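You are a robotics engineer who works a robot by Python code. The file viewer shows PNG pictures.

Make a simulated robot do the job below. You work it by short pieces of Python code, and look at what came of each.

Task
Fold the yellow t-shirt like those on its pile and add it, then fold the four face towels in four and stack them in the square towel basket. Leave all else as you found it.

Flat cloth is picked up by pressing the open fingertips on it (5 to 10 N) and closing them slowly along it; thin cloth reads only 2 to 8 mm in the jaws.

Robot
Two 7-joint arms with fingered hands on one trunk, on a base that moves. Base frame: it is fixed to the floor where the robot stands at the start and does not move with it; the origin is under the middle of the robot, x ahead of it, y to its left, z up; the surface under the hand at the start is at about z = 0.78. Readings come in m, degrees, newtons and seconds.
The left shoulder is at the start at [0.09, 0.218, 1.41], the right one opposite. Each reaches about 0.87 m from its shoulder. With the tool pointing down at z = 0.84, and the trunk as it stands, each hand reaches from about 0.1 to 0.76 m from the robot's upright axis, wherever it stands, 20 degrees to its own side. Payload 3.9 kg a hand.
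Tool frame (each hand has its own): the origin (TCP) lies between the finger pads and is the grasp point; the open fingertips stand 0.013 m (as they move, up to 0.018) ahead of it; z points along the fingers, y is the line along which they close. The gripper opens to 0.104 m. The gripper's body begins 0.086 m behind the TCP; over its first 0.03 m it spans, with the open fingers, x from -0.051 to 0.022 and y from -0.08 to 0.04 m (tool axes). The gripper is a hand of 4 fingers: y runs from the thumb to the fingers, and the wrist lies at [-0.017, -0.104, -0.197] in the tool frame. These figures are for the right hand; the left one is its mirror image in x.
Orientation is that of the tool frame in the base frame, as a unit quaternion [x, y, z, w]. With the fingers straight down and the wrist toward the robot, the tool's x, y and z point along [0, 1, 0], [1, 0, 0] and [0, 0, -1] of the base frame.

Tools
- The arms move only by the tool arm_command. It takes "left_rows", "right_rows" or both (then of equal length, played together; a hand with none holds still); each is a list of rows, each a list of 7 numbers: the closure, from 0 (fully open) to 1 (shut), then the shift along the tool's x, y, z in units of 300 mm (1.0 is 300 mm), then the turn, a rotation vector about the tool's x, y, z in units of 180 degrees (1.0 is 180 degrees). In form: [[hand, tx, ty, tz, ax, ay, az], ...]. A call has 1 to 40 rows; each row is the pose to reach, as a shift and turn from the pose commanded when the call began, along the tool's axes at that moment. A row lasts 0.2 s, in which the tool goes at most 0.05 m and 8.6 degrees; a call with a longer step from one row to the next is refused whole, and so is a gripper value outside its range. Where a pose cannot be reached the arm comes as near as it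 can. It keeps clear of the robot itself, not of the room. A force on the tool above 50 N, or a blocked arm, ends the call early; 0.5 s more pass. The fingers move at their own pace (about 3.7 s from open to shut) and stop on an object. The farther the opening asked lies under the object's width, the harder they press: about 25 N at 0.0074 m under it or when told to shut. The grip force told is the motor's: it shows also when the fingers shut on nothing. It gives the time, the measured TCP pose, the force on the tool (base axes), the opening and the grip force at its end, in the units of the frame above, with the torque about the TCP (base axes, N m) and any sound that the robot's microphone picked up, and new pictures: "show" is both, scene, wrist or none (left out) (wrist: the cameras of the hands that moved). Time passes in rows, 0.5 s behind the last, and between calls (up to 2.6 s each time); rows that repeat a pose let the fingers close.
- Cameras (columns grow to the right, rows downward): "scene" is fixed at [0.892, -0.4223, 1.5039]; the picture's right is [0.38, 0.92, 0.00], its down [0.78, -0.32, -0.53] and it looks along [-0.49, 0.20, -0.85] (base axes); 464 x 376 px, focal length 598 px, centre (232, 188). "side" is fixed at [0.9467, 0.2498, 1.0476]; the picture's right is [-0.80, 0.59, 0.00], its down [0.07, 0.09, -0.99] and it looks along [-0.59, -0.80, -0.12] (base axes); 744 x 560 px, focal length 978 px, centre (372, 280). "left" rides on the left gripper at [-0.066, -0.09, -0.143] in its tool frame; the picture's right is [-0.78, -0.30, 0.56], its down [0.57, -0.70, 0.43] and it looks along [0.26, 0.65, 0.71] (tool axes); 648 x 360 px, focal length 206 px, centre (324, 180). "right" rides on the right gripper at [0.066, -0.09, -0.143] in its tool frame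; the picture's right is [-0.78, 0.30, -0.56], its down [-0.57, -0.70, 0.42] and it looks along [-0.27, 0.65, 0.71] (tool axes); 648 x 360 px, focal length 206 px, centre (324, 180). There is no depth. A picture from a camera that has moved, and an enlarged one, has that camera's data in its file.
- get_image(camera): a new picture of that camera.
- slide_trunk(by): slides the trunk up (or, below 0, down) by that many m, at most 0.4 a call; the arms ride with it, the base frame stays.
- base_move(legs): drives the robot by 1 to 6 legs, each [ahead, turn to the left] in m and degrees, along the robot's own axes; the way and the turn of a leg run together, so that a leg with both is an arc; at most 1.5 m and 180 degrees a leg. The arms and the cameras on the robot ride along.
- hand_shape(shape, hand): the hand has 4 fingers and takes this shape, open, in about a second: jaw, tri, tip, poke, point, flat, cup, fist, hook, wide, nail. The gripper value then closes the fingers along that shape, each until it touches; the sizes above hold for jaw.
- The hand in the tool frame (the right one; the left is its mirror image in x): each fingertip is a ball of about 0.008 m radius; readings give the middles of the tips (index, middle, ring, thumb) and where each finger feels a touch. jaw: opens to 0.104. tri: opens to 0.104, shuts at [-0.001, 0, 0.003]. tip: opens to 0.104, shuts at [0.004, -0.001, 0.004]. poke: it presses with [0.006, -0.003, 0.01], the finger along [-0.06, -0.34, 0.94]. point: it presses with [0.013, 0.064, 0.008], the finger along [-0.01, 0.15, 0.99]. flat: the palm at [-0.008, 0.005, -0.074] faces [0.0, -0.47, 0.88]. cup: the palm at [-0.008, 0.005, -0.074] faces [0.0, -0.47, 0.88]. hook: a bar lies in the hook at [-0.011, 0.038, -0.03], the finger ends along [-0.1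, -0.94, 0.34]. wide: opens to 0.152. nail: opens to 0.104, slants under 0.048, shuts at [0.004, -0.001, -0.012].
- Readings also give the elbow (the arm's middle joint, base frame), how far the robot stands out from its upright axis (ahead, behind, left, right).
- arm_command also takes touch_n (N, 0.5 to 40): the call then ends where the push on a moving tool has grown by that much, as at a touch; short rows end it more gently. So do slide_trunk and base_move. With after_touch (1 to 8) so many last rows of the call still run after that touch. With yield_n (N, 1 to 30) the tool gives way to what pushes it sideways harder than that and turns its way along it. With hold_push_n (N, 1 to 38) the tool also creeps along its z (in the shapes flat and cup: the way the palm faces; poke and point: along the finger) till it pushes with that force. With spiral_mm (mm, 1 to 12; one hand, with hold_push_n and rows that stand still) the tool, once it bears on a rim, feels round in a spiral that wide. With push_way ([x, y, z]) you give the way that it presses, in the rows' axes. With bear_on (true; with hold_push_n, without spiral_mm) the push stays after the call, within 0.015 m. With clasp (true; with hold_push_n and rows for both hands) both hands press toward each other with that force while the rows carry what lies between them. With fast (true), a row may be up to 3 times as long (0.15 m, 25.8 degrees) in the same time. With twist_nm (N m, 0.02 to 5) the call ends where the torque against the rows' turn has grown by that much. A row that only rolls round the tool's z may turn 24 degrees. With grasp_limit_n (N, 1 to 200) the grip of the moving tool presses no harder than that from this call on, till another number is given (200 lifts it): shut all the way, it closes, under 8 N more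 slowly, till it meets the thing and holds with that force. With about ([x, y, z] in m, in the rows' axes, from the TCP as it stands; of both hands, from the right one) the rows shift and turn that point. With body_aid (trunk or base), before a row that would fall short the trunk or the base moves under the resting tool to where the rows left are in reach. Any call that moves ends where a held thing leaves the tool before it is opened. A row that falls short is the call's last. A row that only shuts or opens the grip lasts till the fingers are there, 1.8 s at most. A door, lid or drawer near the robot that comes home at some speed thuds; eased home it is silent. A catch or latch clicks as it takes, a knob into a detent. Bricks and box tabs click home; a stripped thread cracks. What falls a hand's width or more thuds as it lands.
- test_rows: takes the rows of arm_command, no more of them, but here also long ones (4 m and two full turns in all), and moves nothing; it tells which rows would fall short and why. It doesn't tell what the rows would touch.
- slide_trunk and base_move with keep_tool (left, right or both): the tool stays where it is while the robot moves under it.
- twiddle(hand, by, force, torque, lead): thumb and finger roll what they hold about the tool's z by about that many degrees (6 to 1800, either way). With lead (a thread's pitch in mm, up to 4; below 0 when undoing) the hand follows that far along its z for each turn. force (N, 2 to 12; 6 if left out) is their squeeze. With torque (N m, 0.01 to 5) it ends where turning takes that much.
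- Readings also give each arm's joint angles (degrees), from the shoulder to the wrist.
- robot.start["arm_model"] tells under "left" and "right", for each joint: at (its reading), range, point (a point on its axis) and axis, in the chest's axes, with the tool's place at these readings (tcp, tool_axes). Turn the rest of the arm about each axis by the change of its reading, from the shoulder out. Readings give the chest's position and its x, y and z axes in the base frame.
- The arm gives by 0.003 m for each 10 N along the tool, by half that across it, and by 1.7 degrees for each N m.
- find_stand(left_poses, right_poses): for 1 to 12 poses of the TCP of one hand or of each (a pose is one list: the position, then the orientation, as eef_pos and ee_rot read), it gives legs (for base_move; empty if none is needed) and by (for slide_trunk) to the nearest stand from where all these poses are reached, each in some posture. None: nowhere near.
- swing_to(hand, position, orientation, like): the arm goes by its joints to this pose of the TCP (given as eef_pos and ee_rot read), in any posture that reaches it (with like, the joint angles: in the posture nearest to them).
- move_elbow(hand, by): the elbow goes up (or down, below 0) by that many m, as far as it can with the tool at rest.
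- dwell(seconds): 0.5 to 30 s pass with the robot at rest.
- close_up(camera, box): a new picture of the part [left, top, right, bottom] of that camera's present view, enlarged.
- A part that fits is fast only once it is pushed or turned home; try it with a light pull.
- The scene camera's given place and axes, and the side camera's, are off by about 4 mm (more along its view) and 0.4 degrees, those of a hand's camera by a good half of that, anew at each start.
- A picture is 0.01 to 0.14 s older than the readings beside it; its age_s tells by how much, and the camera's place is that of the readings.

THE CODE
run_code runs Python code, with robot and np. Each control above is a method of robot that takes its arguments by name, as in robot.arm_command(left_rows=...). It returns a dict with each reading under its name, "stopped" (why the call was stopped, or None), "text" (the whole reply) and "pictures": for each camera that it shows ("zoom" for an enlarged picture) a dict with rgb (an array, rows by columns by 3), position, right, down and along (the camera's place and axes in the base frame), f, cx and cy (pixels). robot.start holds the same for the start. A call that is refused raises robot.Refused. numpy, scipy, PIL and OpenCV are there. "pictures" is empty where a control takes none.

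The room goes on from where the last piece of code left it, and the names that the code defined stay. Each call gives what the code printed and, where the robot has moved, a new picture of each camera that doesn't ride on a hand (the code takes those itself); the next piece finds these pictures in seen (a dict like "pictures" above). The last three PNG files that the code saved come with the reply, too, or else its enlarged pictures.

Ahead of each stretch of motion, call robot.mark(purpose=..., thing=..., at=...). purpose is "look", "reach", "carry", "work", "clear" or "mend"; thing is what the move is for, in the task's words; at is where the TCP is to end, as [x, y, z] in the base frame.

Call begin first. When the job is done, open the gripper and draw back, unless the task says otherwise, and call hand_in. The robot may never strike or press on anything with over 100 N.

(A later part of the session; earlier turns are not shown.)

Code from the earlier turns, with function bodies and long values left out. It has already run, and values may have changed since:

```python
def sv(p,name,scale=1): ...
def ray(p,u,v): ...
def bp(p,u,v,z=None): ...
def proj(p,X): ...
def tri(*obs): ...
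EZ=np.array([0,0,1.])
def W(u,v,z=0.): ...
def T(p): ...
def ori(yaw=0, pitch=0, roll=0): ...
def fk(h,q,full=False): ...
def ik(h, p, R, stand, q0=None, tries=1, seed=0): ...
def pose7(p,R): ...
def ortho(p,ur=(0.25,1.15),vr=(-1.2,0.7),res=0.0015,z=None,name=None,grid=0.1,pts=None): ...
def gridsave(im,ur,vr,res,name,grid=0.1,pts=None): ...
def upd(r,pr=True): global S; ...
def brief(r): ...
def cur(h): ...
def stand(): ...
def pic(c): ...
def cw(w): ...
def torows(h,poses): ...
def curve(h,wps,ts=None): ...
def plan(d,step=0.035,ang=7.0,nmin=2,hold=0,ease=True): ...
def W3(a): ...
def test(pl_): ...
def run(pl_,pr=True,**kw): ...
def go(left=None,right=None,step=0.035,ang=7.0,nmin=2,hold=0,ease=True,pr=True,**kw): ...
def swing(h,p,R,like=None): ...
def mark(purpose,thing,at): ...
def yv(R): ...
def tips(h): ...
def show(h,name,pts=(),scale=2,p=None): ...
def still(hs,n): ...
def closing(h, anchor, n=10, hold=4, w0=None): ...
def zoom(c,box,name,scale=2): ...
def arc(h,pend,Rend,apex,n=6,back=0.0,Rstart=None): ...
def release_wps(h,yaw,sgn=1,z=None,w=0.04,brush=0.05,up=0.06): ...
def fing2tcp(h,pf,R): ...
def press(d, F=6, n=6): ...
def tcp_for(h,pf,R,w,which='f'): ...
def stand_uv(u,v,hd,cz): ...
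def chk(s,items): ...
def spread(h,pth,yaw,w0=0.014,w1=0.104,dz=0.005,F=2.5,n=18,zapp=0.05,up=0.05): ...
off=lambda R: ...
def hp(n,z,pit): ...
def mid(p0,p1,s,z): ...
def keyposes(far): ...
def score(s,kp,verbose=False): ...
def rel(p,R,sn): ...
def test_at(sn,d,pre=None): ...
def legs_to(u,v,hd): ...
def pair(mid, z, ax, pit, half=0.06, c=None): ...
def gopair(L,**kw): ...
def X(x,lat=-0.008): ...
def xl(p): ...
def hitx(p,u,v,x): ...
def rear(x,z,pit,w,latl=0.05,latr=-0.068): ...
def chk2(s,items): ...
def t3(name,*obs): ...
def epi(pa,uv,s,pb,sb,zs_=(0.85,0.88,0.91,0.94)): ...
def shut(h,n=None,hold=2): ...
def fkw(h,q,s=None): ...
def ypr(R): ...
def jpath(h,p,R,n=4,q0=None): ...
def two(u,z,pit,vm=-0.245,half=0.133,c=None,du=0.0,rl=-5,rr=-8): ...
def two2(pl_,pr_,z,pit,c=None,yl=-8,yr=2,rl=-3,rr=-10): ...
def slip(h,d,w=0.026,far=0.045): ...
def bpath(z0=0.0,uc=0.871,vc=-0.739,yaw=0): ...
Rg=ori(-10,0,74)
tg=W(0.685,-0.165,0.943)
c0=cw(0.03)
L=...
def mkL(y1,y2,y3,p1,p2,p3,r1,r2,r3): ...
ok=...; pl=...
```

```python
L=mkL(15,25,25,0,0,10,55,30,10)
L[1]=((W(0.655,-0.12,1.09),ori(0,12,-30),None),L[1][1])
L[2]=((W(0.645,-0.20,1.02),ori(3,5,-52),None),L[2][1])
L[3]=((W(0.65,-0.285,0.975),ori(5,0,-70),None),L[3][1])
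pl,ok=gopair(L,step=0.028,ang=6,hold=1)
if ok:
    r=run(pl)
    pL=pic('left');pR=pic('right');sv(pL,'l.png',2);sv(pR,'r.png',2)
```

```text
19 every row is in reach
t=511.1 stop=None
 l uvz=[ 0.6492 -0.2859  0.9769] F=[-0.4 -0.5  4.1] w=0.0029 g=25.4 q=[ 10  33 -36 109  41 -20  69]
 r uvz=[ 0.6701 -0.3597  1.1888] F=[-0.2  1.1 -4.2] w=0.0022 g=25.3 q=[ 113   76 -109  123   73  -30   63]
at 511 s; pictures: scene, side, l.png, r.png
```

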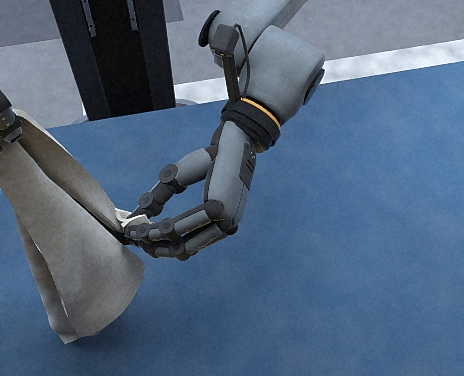

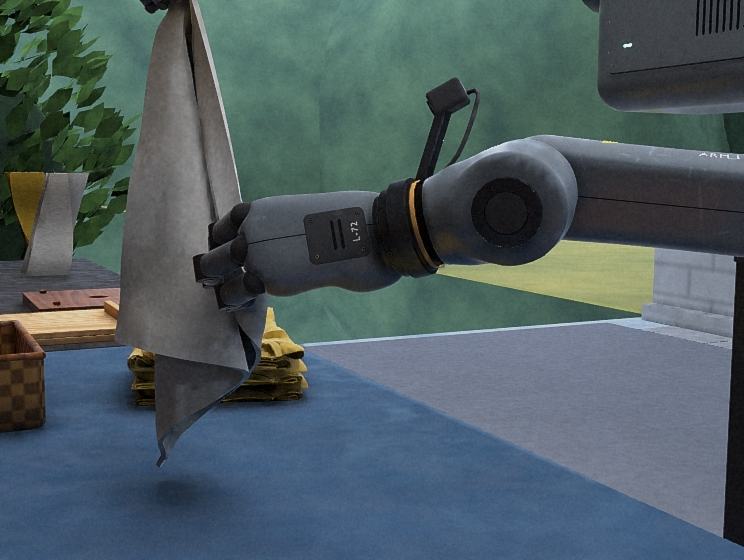

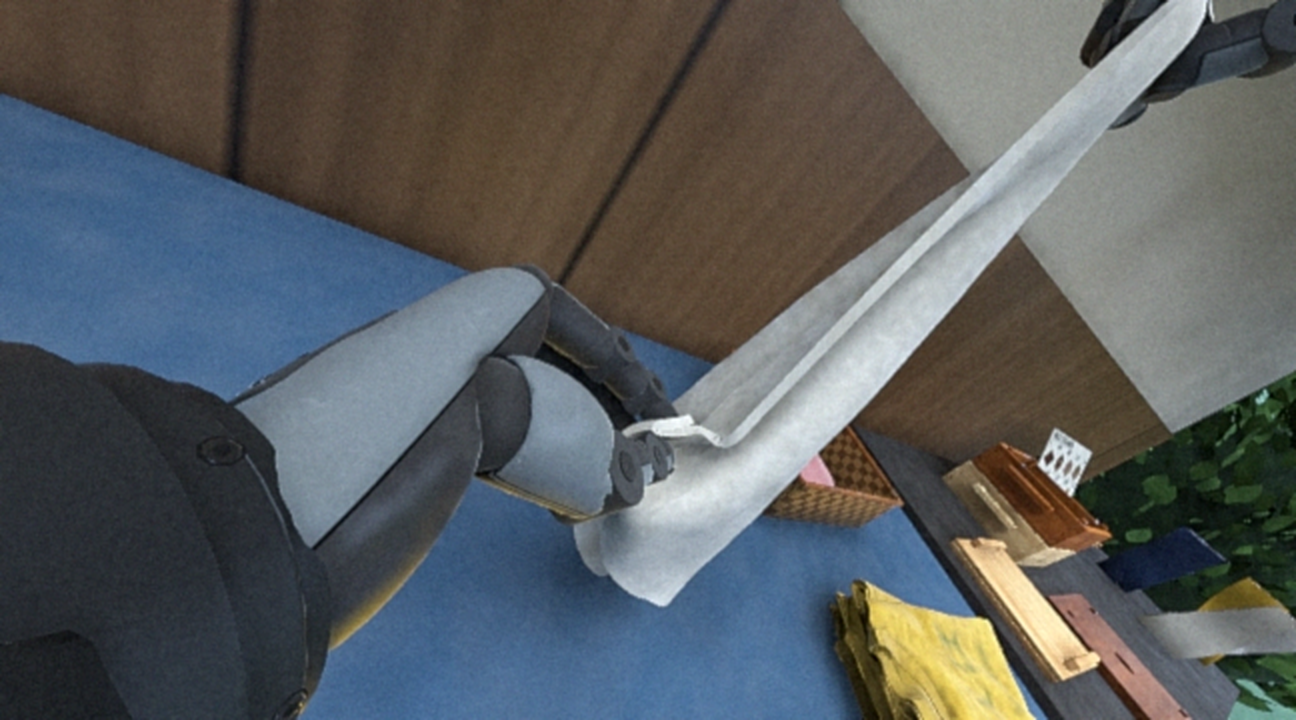

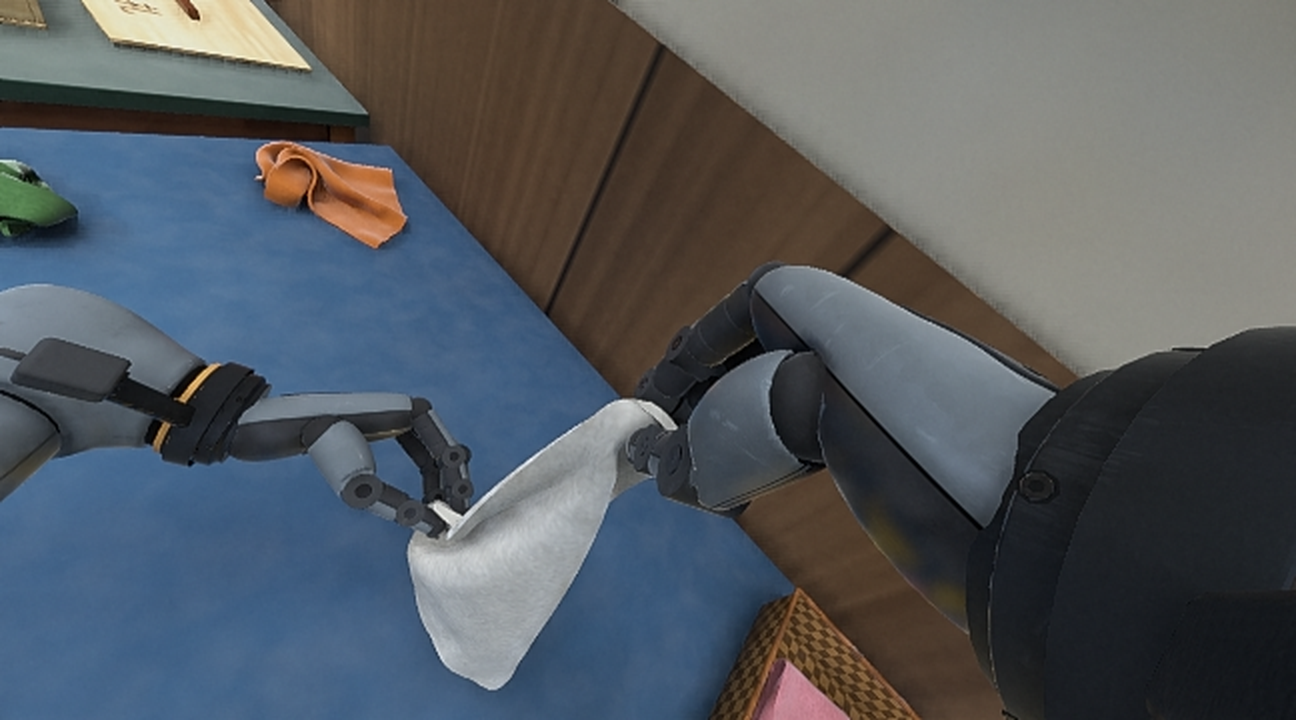

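```python
mark('clear','white face towel',W(0.645,-0.245,0.965))
p,R=cur('left')
pl=plan({'left':[(p+0.006*EZ,R,cw(0.02)),(W(0.647,-0.27,0.975),R,cw(0.036)),(W(0.645,-0.245,0.965),R,cw(0.042))]},step=0.008,hold=3)
print(len(pl['left']))
r=run(pl)
zs=zoom('scene',[0,130,200,376],'zs.png',2)
zr=zoom('right',[170,190,350,360],'zr.png',2)
zl=zoom('left',[270,140,450,320],'zl.png',2)
```

```text
11
t=513.4 stop=None
 l uvz=[ 0.645  -0.2443  0.9638] F=[-0.5  0.3 -0.3] w=0.0403 g=0.1 q=[ 10  43 -38 109  51 -15  66]
 r uvz=[ 0.6705 -0.3598  1.1902] F=[-0.3  0.2 -0.1] w=0.0022 g=24.9 q=[ 114   76 -109  123   73  -30   63]
at 514 s; pictures: scene, side, zs.png, zr.png, zl.png
```

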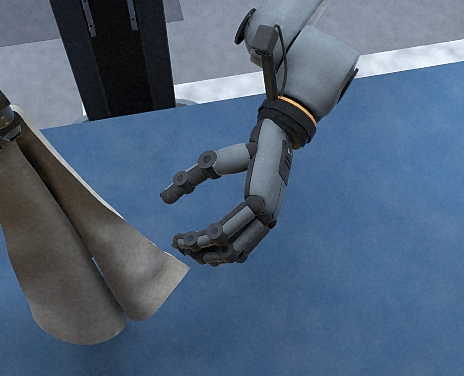

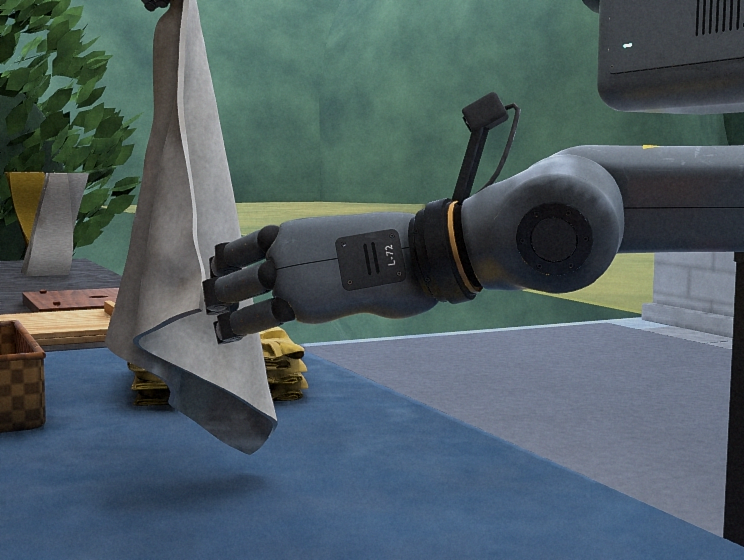

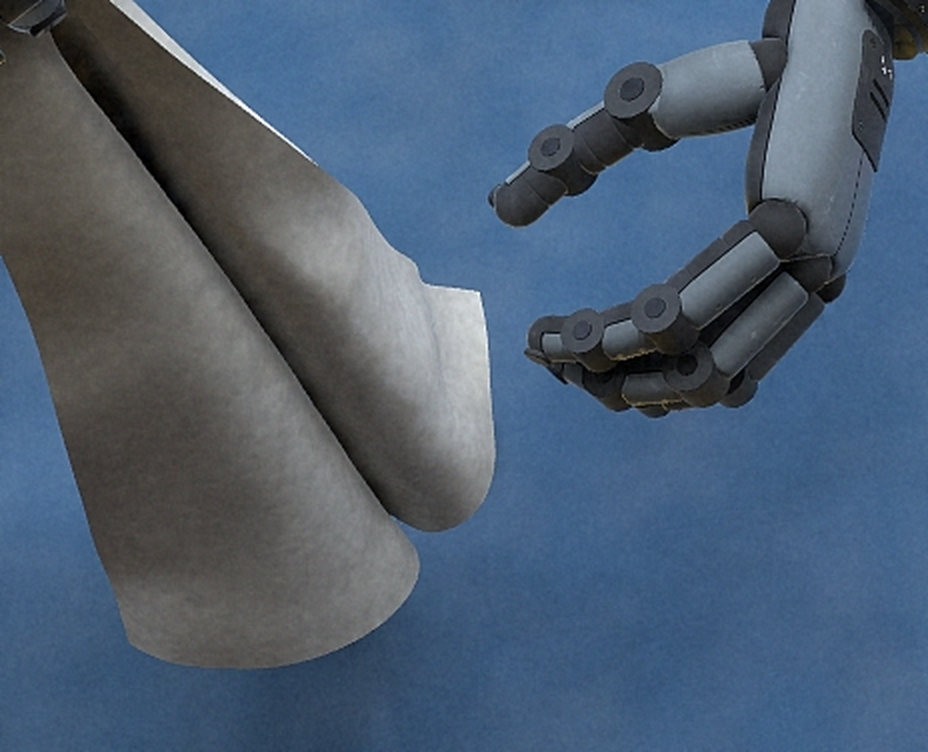

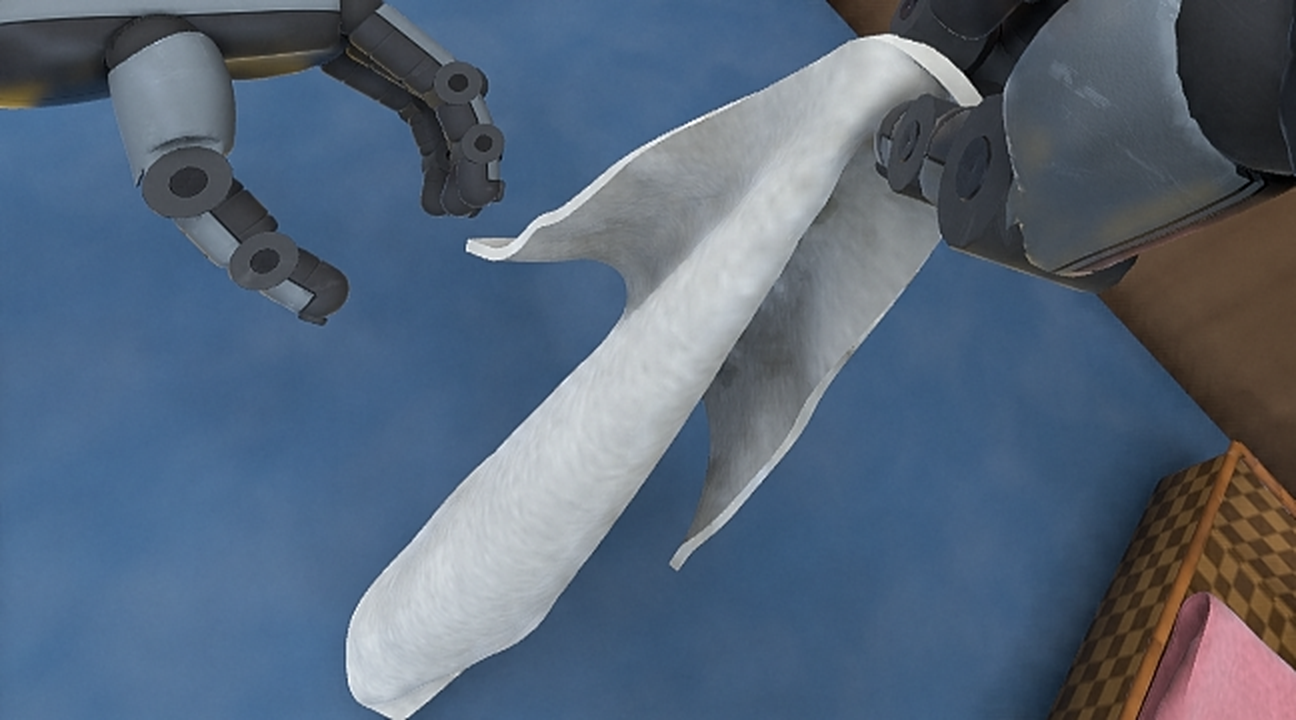

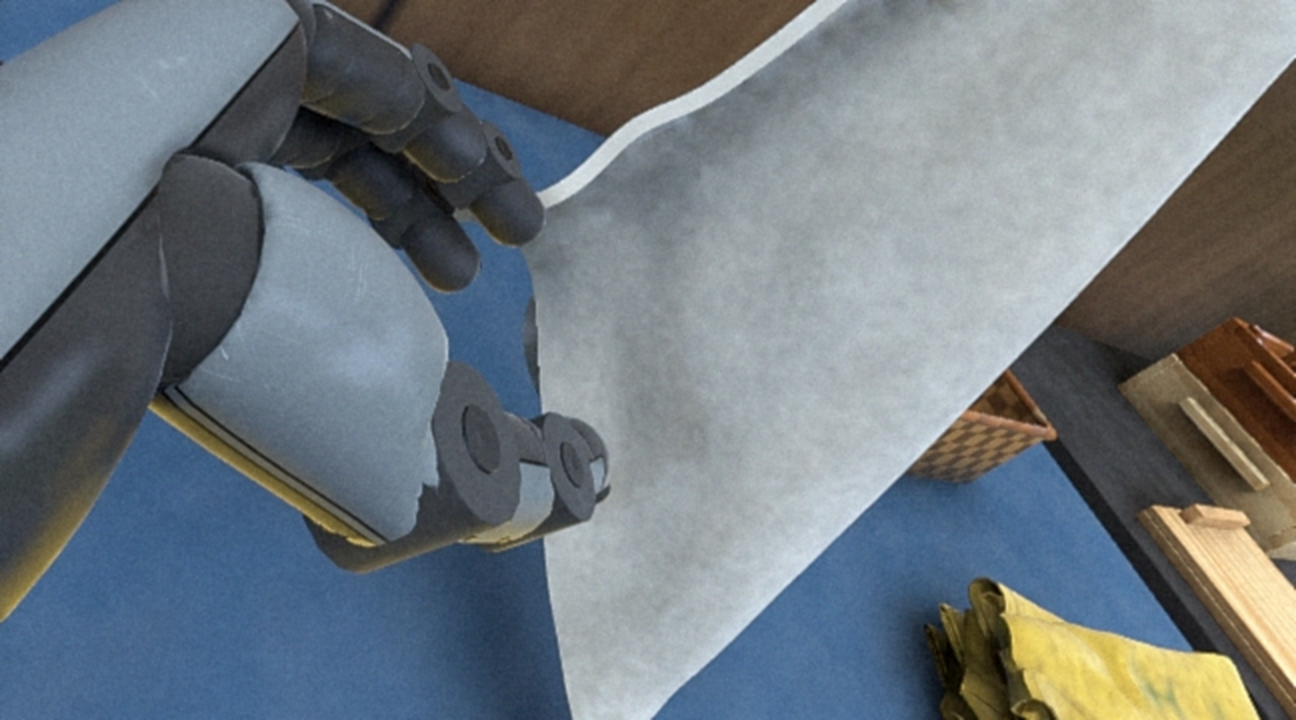

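```python
upd(robot.dwell(seconds=2.0),False)
zs=zoom('scene',[0,130,200,376],'zs.png',2)
zr=zoom('right',[170,190,350,360],'zr.png',2)
zl=zoom('left',[270,140,450,320],'zl.png',2)
```

```text
at 520 s; pictures: scene, side, zs.png, zr.png, zl.png
```

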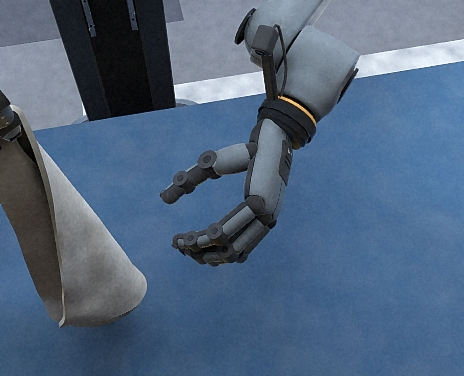

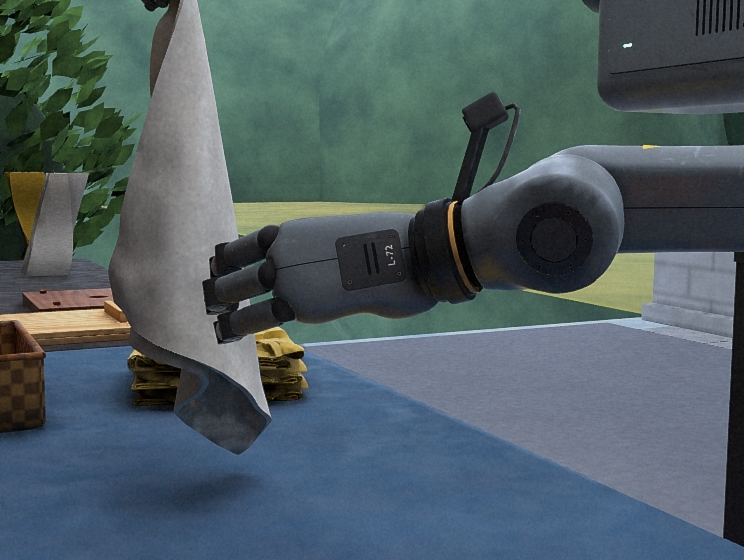

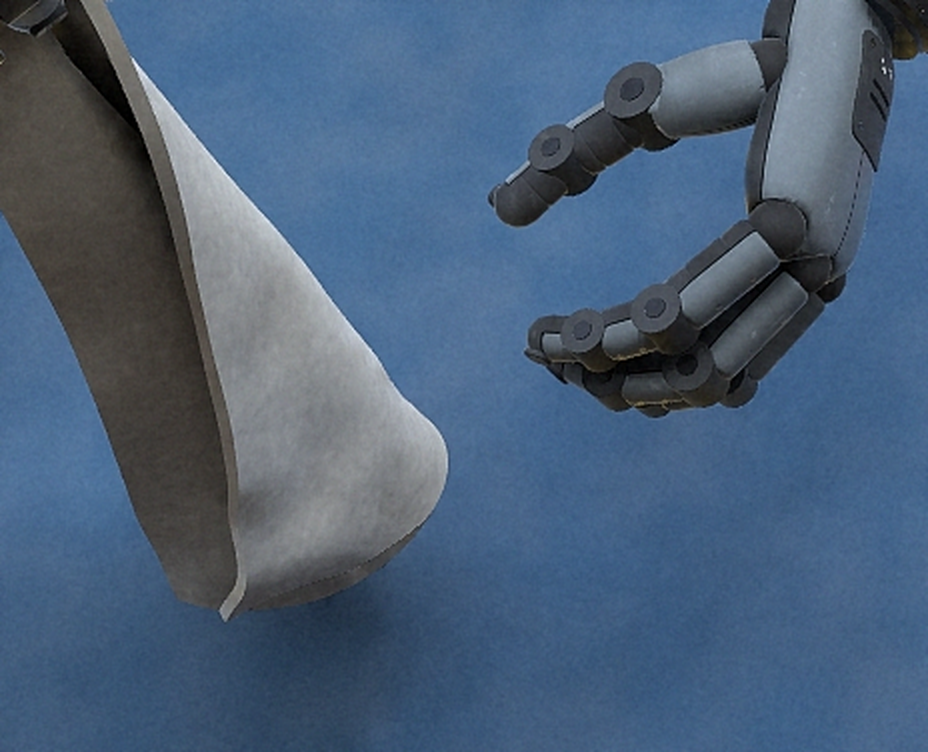

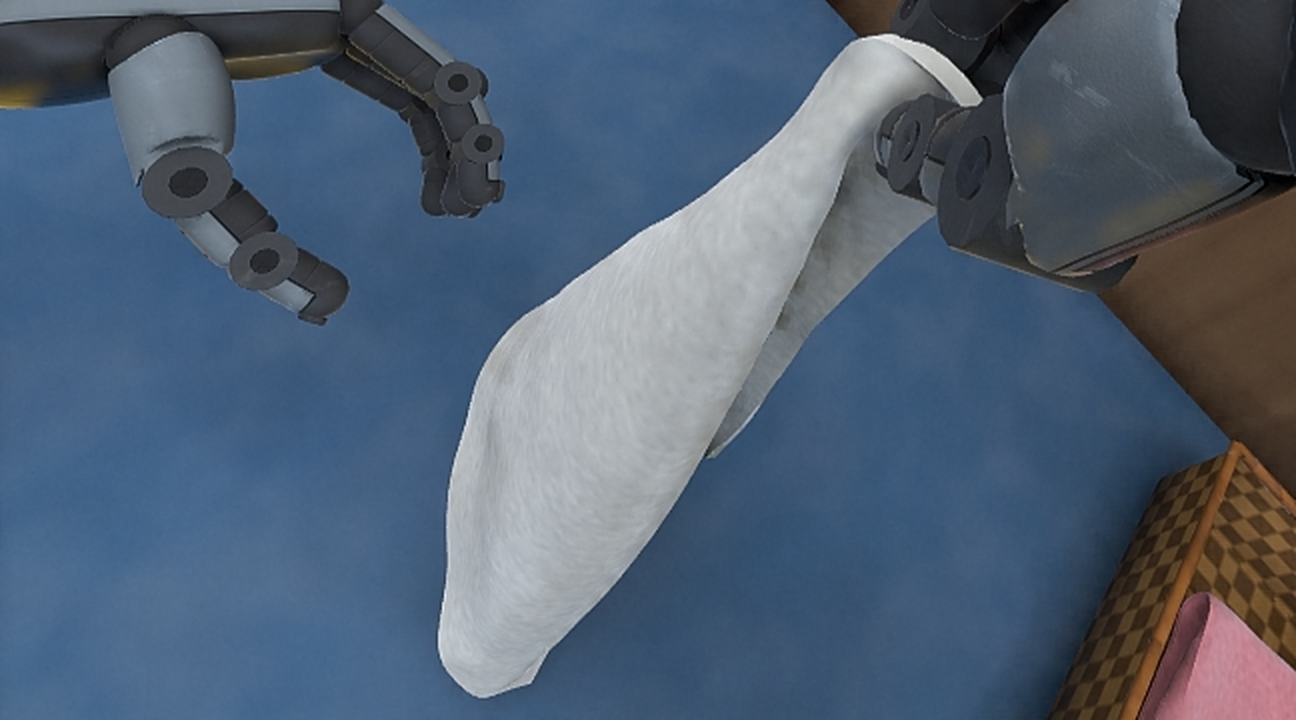

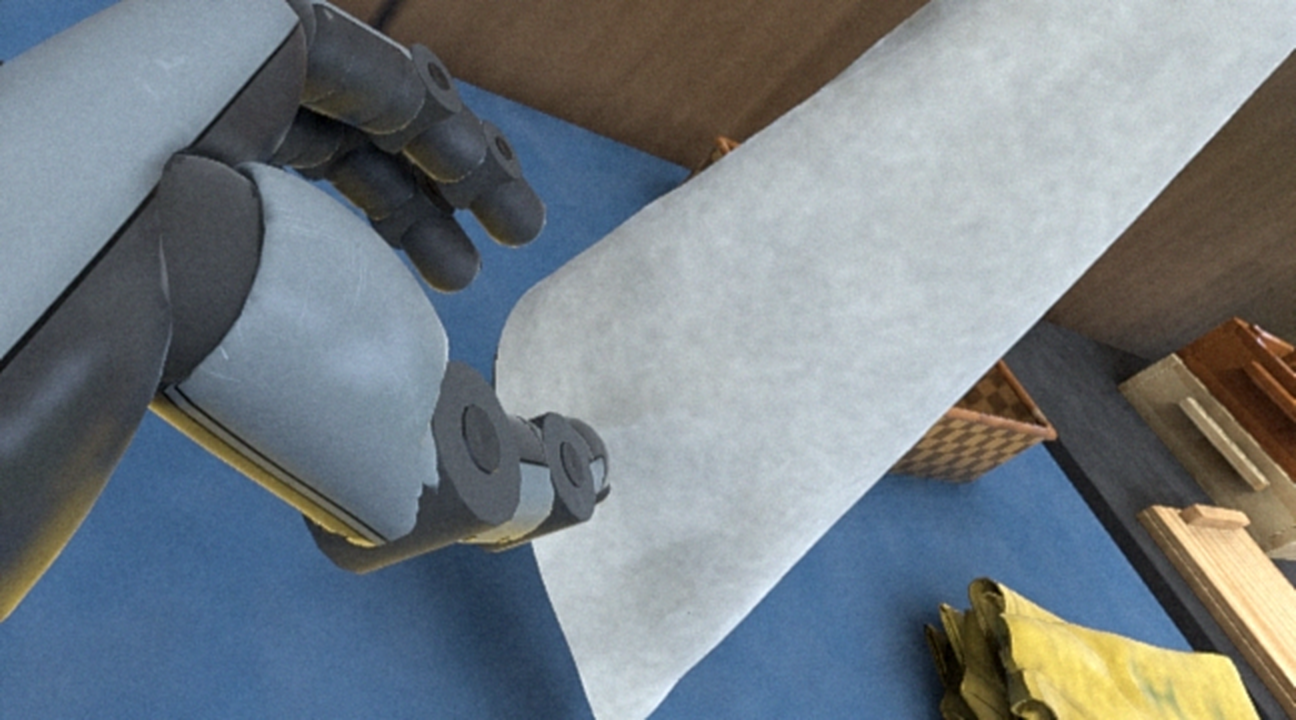

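```python
mark('work','white face towel',W(0.66,-0.36,1.19))
for a in [((150,0,0),),((150,5,5),),((155,0,0),),((150,10,10),)]:
    y,pp,rr=a[0]
    L=[((W(0.67,-0.23,0.96),ori(-10,0,-71),None),(W(0.665,-0.36,1.19),ori(88,5,5),None)),
       ((W(0.695,-0.235,0.96),ori(-28,0,-72),cw(0.044)),(W(0.66,-0.36,1.19),ori(y,pp,rr),None))]
    print(a,end=' ');pl,ok=gopair(L,step=0.028,ang=7,hold=0)
```

```text
((150, 0, 0),) 19 every row is in reach
((150, 5, 5),) 19 every row is in reach
((155, 0, 0),) 20 every row is in reach
((150, 10, 10),) 19 right hand would fall short: row 18, 19 (row 18: joint 6 at its end (1 is at the shoulder); short by 0.003 m and 8.0 degrees; no clear posture reaches the last pose from here; it does with the base 0.1 m ahead and 0.0 to the left; it does with the tool turned by [-18.0, -23.0, 5.0] degrees about the
at 520 s; pictures: scene, side
```

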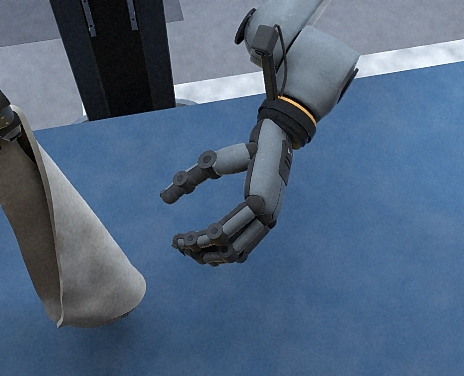

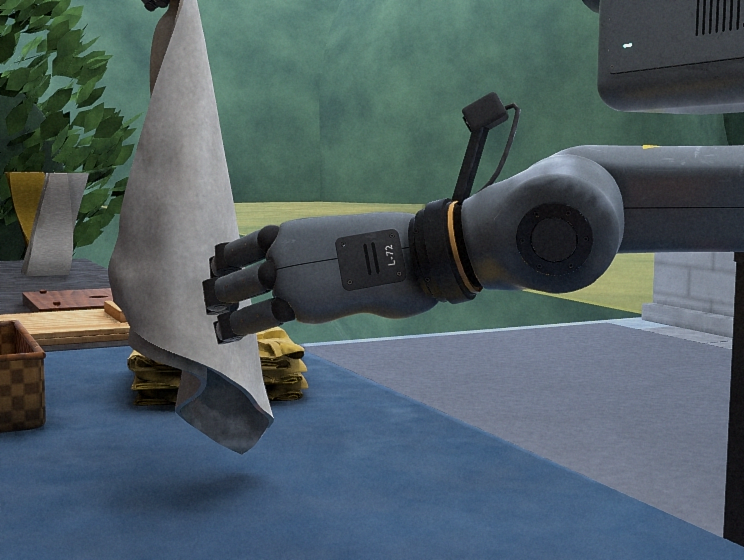

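```python
L=[((W(0.67,-0.23,0.96),ori(-10,0,-71),None),(W(0.665,-0.36,1.19),ori(88,5,5),None)),
   ((W(0.695,-0.235,0.96),ori(-28,0,-72),cw(0.044)),(W(0.66,-0.36,1.19),ori(150,3,3),None))]
pl,ok=gopair(L,step=0.028,ang=7,hold=0)
r=run(pl)
```

```text
19 every row is in reach
t=524.6 stop=None
 l uvz=[ 0.6952 -0.2341  0.9601] F=[-0.8  0.1 -0.1] w=0.0428 g=0.1 q=[  70   42 -118   59   40   58  119]
 r uvz=[ 0.6599 -0.3602  1.1901] F=[0.2 0.  0. ] w=0.0018 g=24.6 q=[  96   32  -70   49  135 -115  -99]
at 525 s; pictures: scene, side
```

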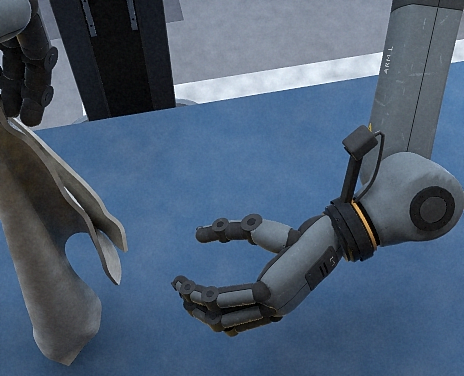

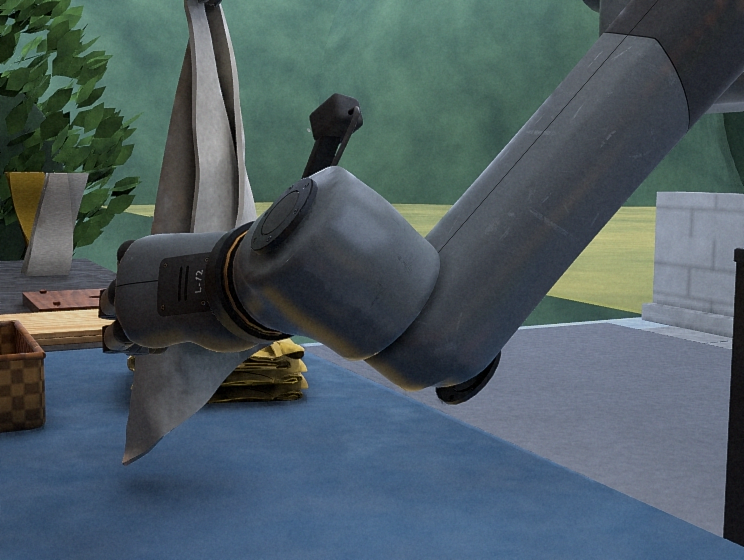

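```python
zs=zoom('scene',[0,130,200,376],'zs.png',2)
zd=zoom('side',[80,200,320,440],'zd.png',1.5)
zl=zoom('left',[270,140,450,320],'zl.png',2)
```

```text
at 526 s; pictures: zs.png, zd.png, zl.png
```

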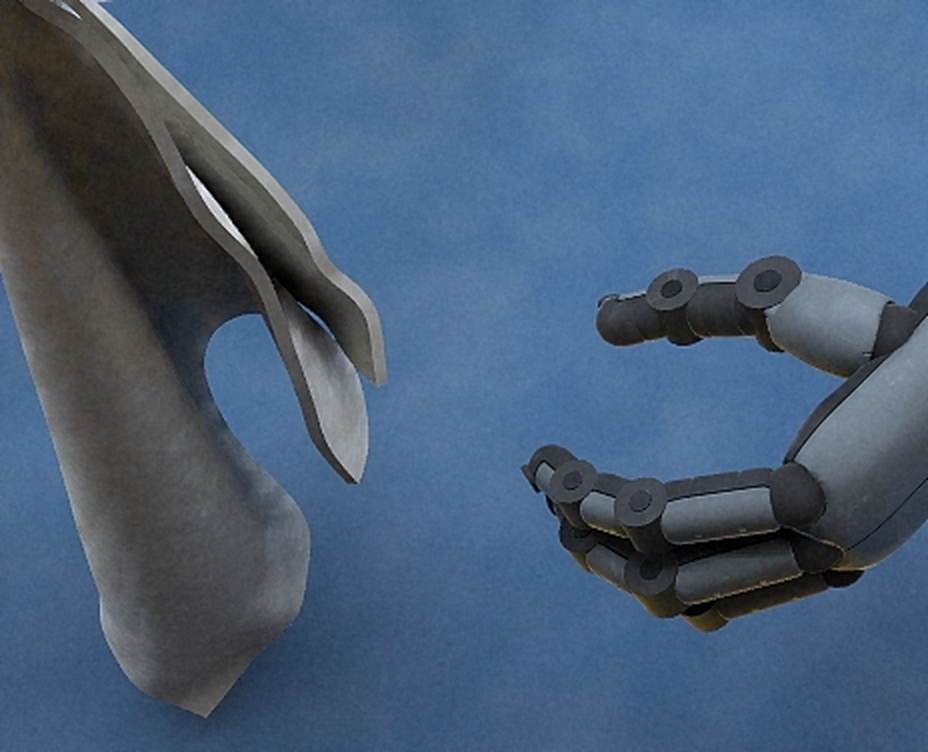

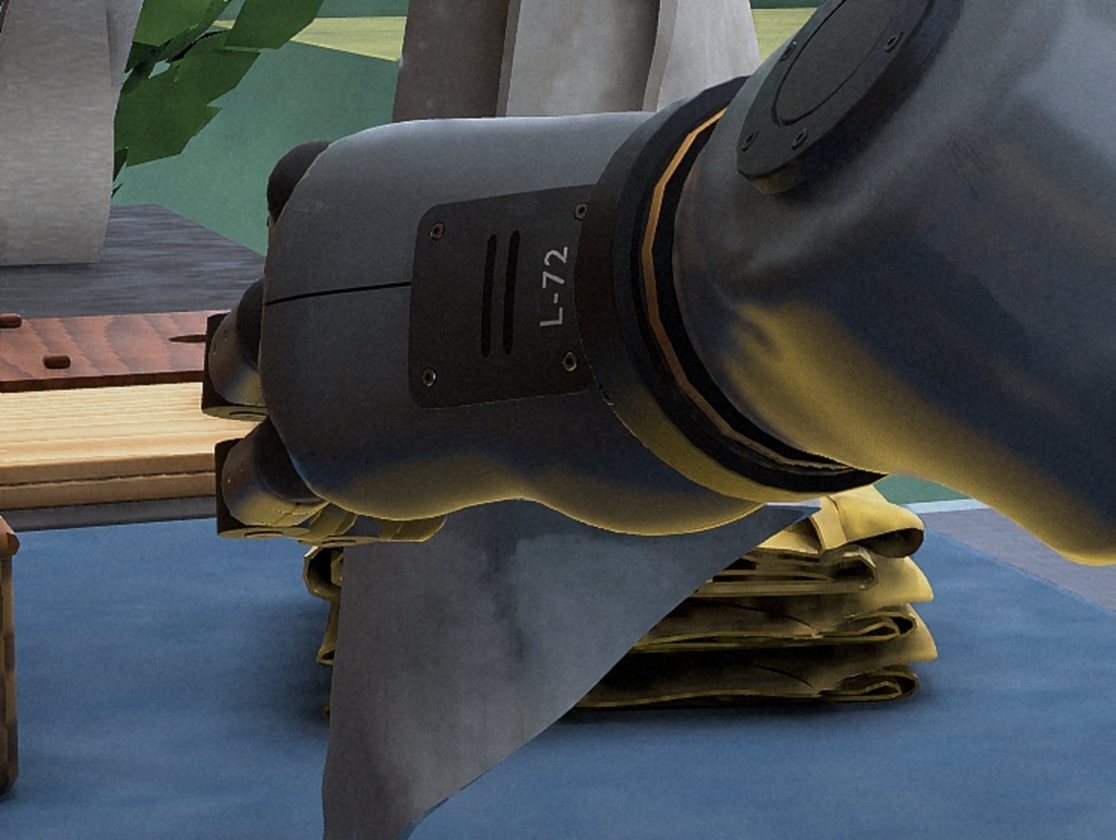

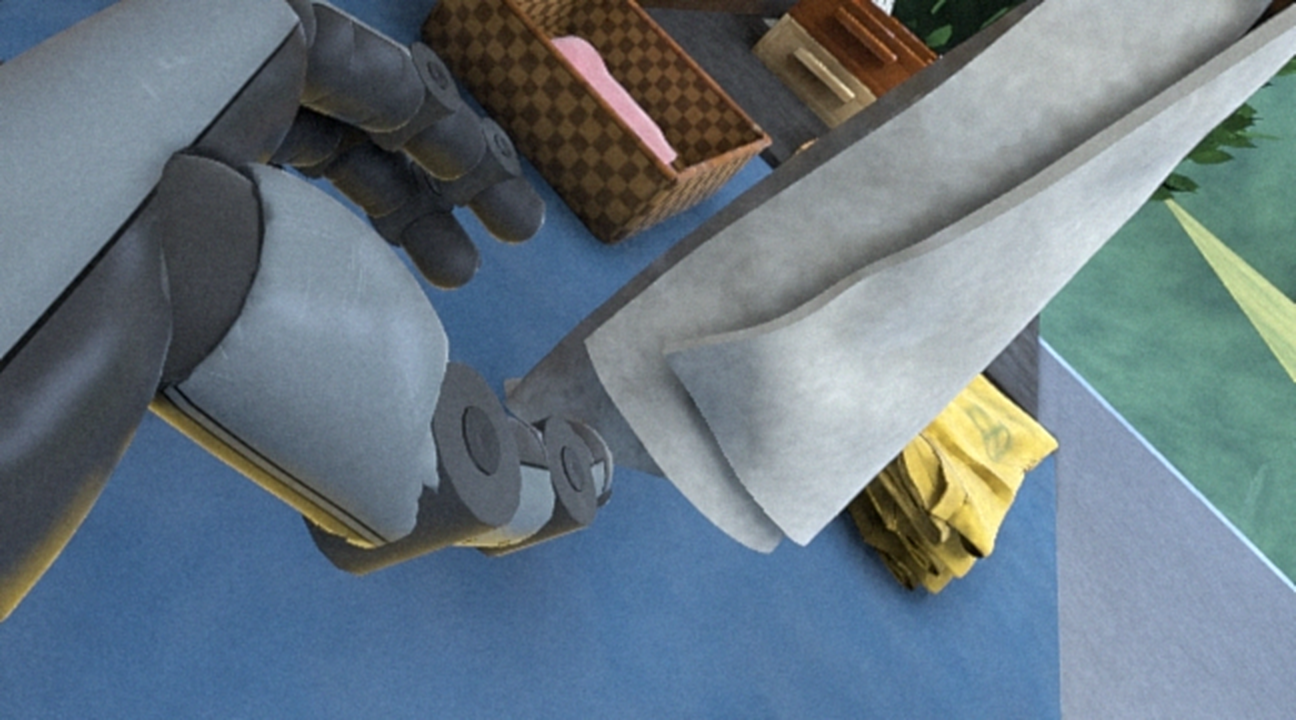

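```python
A_=t3('A',(zs,378,385,2),(zl,667,352,2))
D_=t3('D',(zs,352,483,2),(zl,586,341,2))
for z in (T(A_)[2],T(A_)[2]-0.005):
    print('A bottom edge',[np.round(T(bp(zl,a/2,b/2,z))[:2],3) for a,b in [(667,352),(700,405),(750,480),(805,545)]])
for z in (T(D_)[2],):
    print('D bottom edge',[np.round(T(bp(zl,a/2,b/2,z))[:2],3) for a,b in [(586,341),(620,420),(690,490),(770,552)]])
upd(robot.dwell(seconds=1.5),False)
zs=zoom('scene',[0,130,200,376],'zs.png',2)
pR=pic('right');sv(pR,'r.png',2)
zl=zoom('left',[270,140,450,320],'zl.png',2)
```

```text
A [ 0.667 -0.311  0.943] 6.5
D [ 0.686 -0.326  0.913] 5.5
A bottom edge [array([ 0.67 , -0.307]), array([ 0.654, -0.301]), array([ 0.632, -0.296]), array([ 0.612, -0.295])]
A bottom edge [array([ 0.67 , -0.315]), array([ 0.653, -0.31 ]), array([ 0.63 , -0.304]), array([ 0.609, -0.304])]
D bottom edge [array([ 0.689, -0.323]), array([ 0.664, -0.309]), array([ 0.635, -0.314]), array([ 0.606, -0.326])]
at 528 s; pictures: scene, side, zs.png, r.png, zl.png
```

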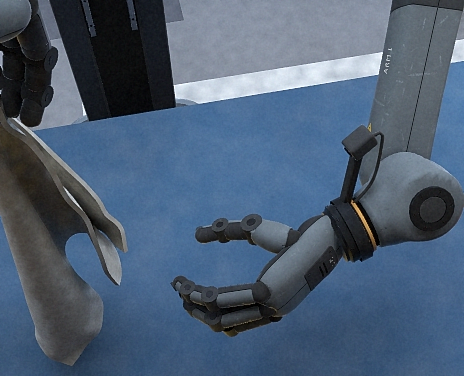

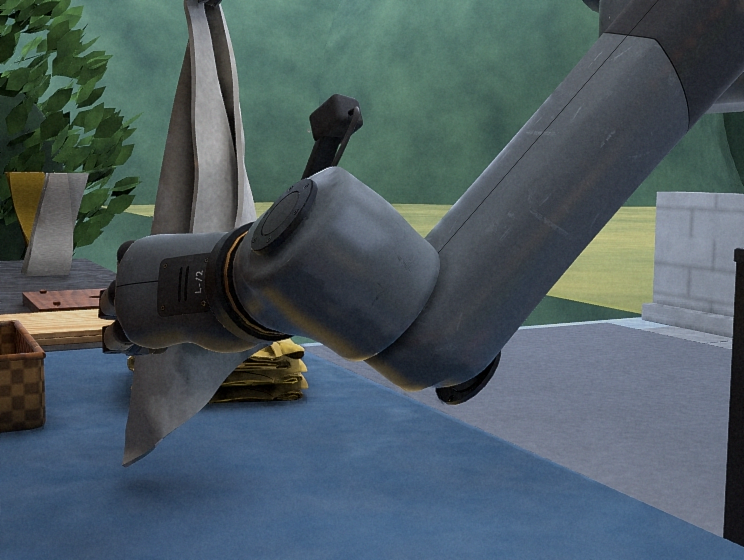

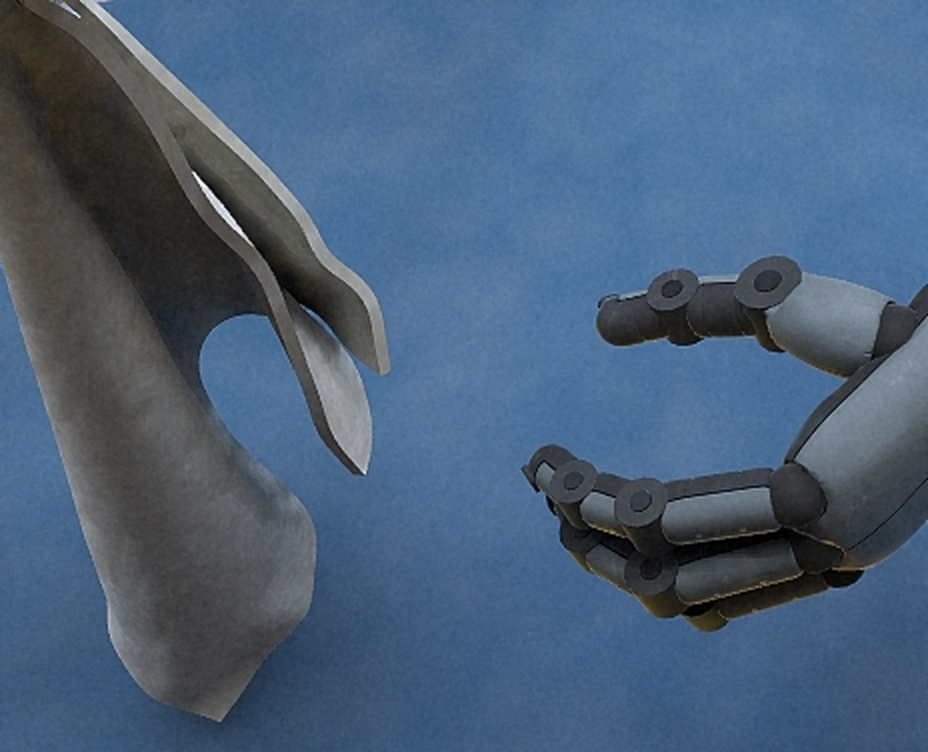

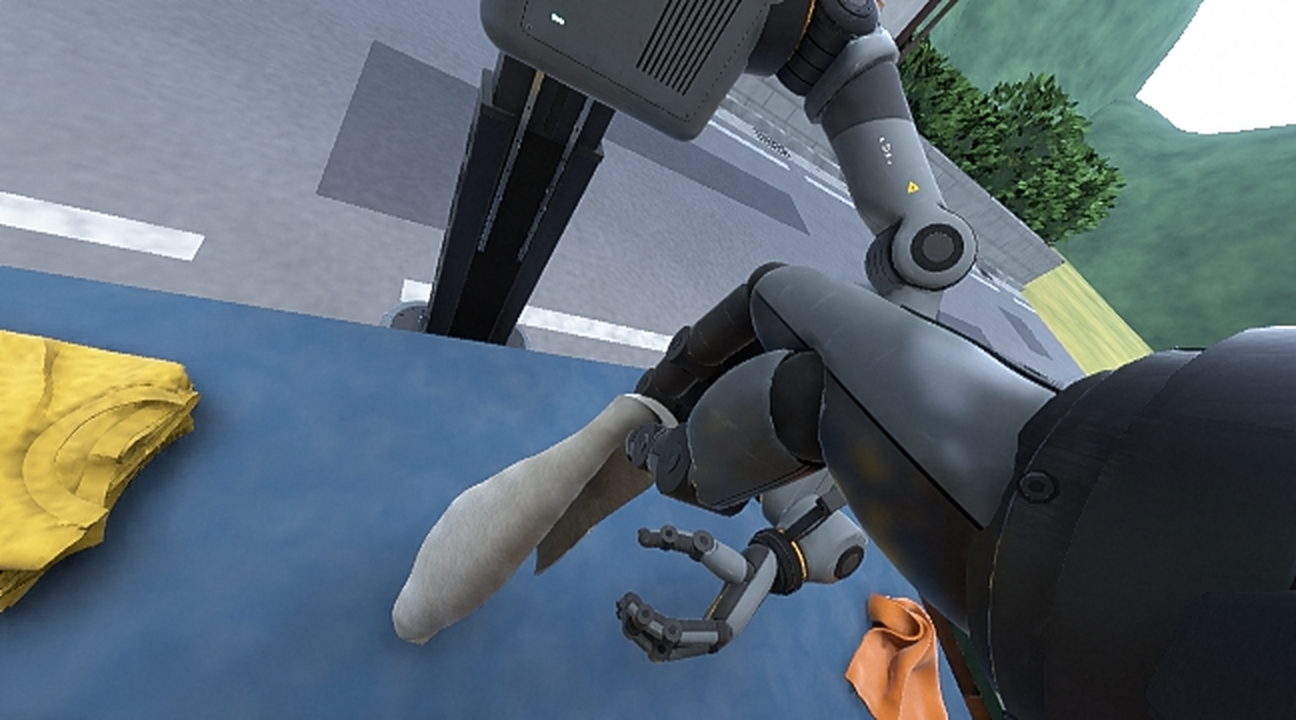

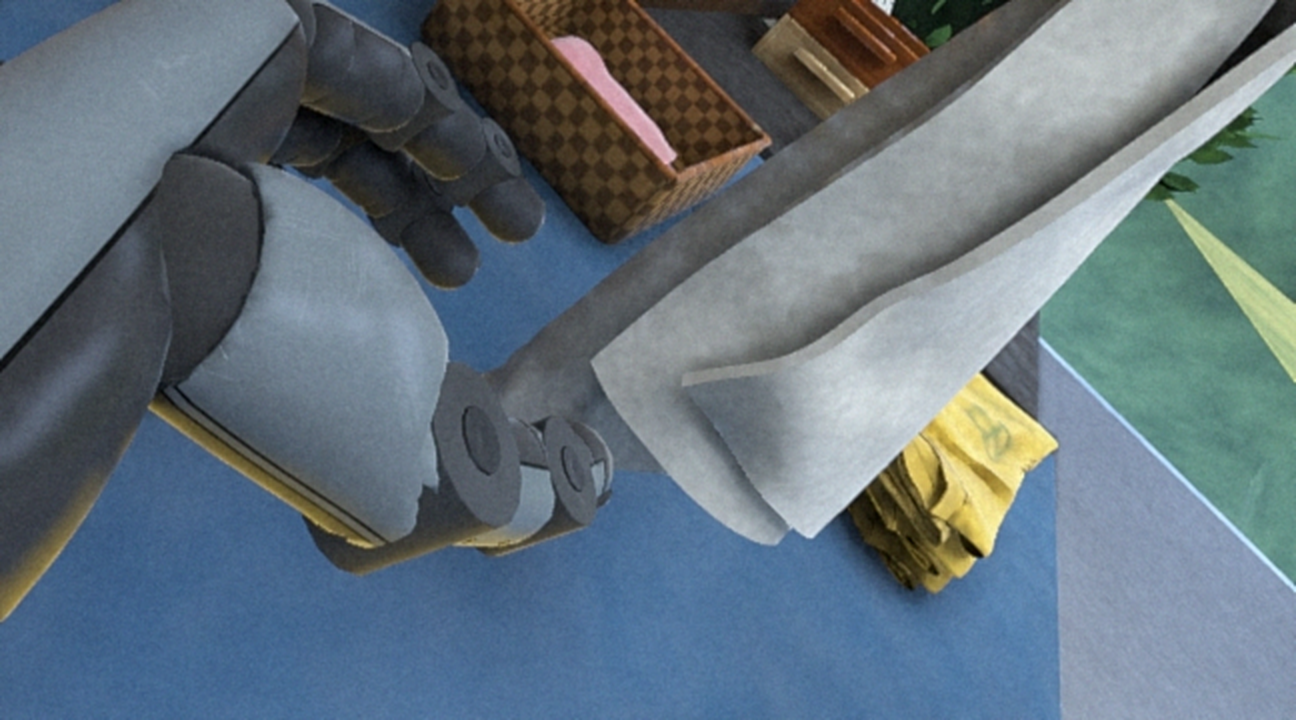

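```python
mark('work','white face towel',W(0.67,-0.36,1.19))
pl=plan({'right':[(W(0.665,-0.36,1.19),ori(120,10,-15),None),(W(0.67,-0.36,1.19),ori(95,25,-28),None)]},ang=6)
t=test(pl);print(len(pl['right']),t[:200])
if t.startswith('every'):
    r=run(pl);upd(robot.dwell(seconds=1.5),False)
    zs=zoom('scene',[0,130,200,376],'zs.png',2)
    pR=pic('right');sv(pR,'r.png',2)
    zl=zoom('left',[270,140,450,320],'zl.png',2)
```

```text
14 every row is in reach
right fingertips at the last pose, as now bent (base frame): [[0.593, -0.457, 1.188], [0.609, -0.466, 1.196], [0.623, -0.476, 1.205], [0.596, -0.472, 1.189]]
t=530.9 stop=None
 l uvz=[ 0.6952 -0.2345  0.9599] F=[-0.6  0.1  0. ] w=0.0428 g=0.1 q=[  70   42 -118   59   40   58  119]
 r uvz=[ 0.6703 -0.3601  1.1906] F=[-0.6  0.4 -0.1] w=0.0018 g=25.3 q=[ 79  79 -68 112 142 -30 -73]
at 532 s; pictures: scene, side, zs.png, r.png, zl.png
```

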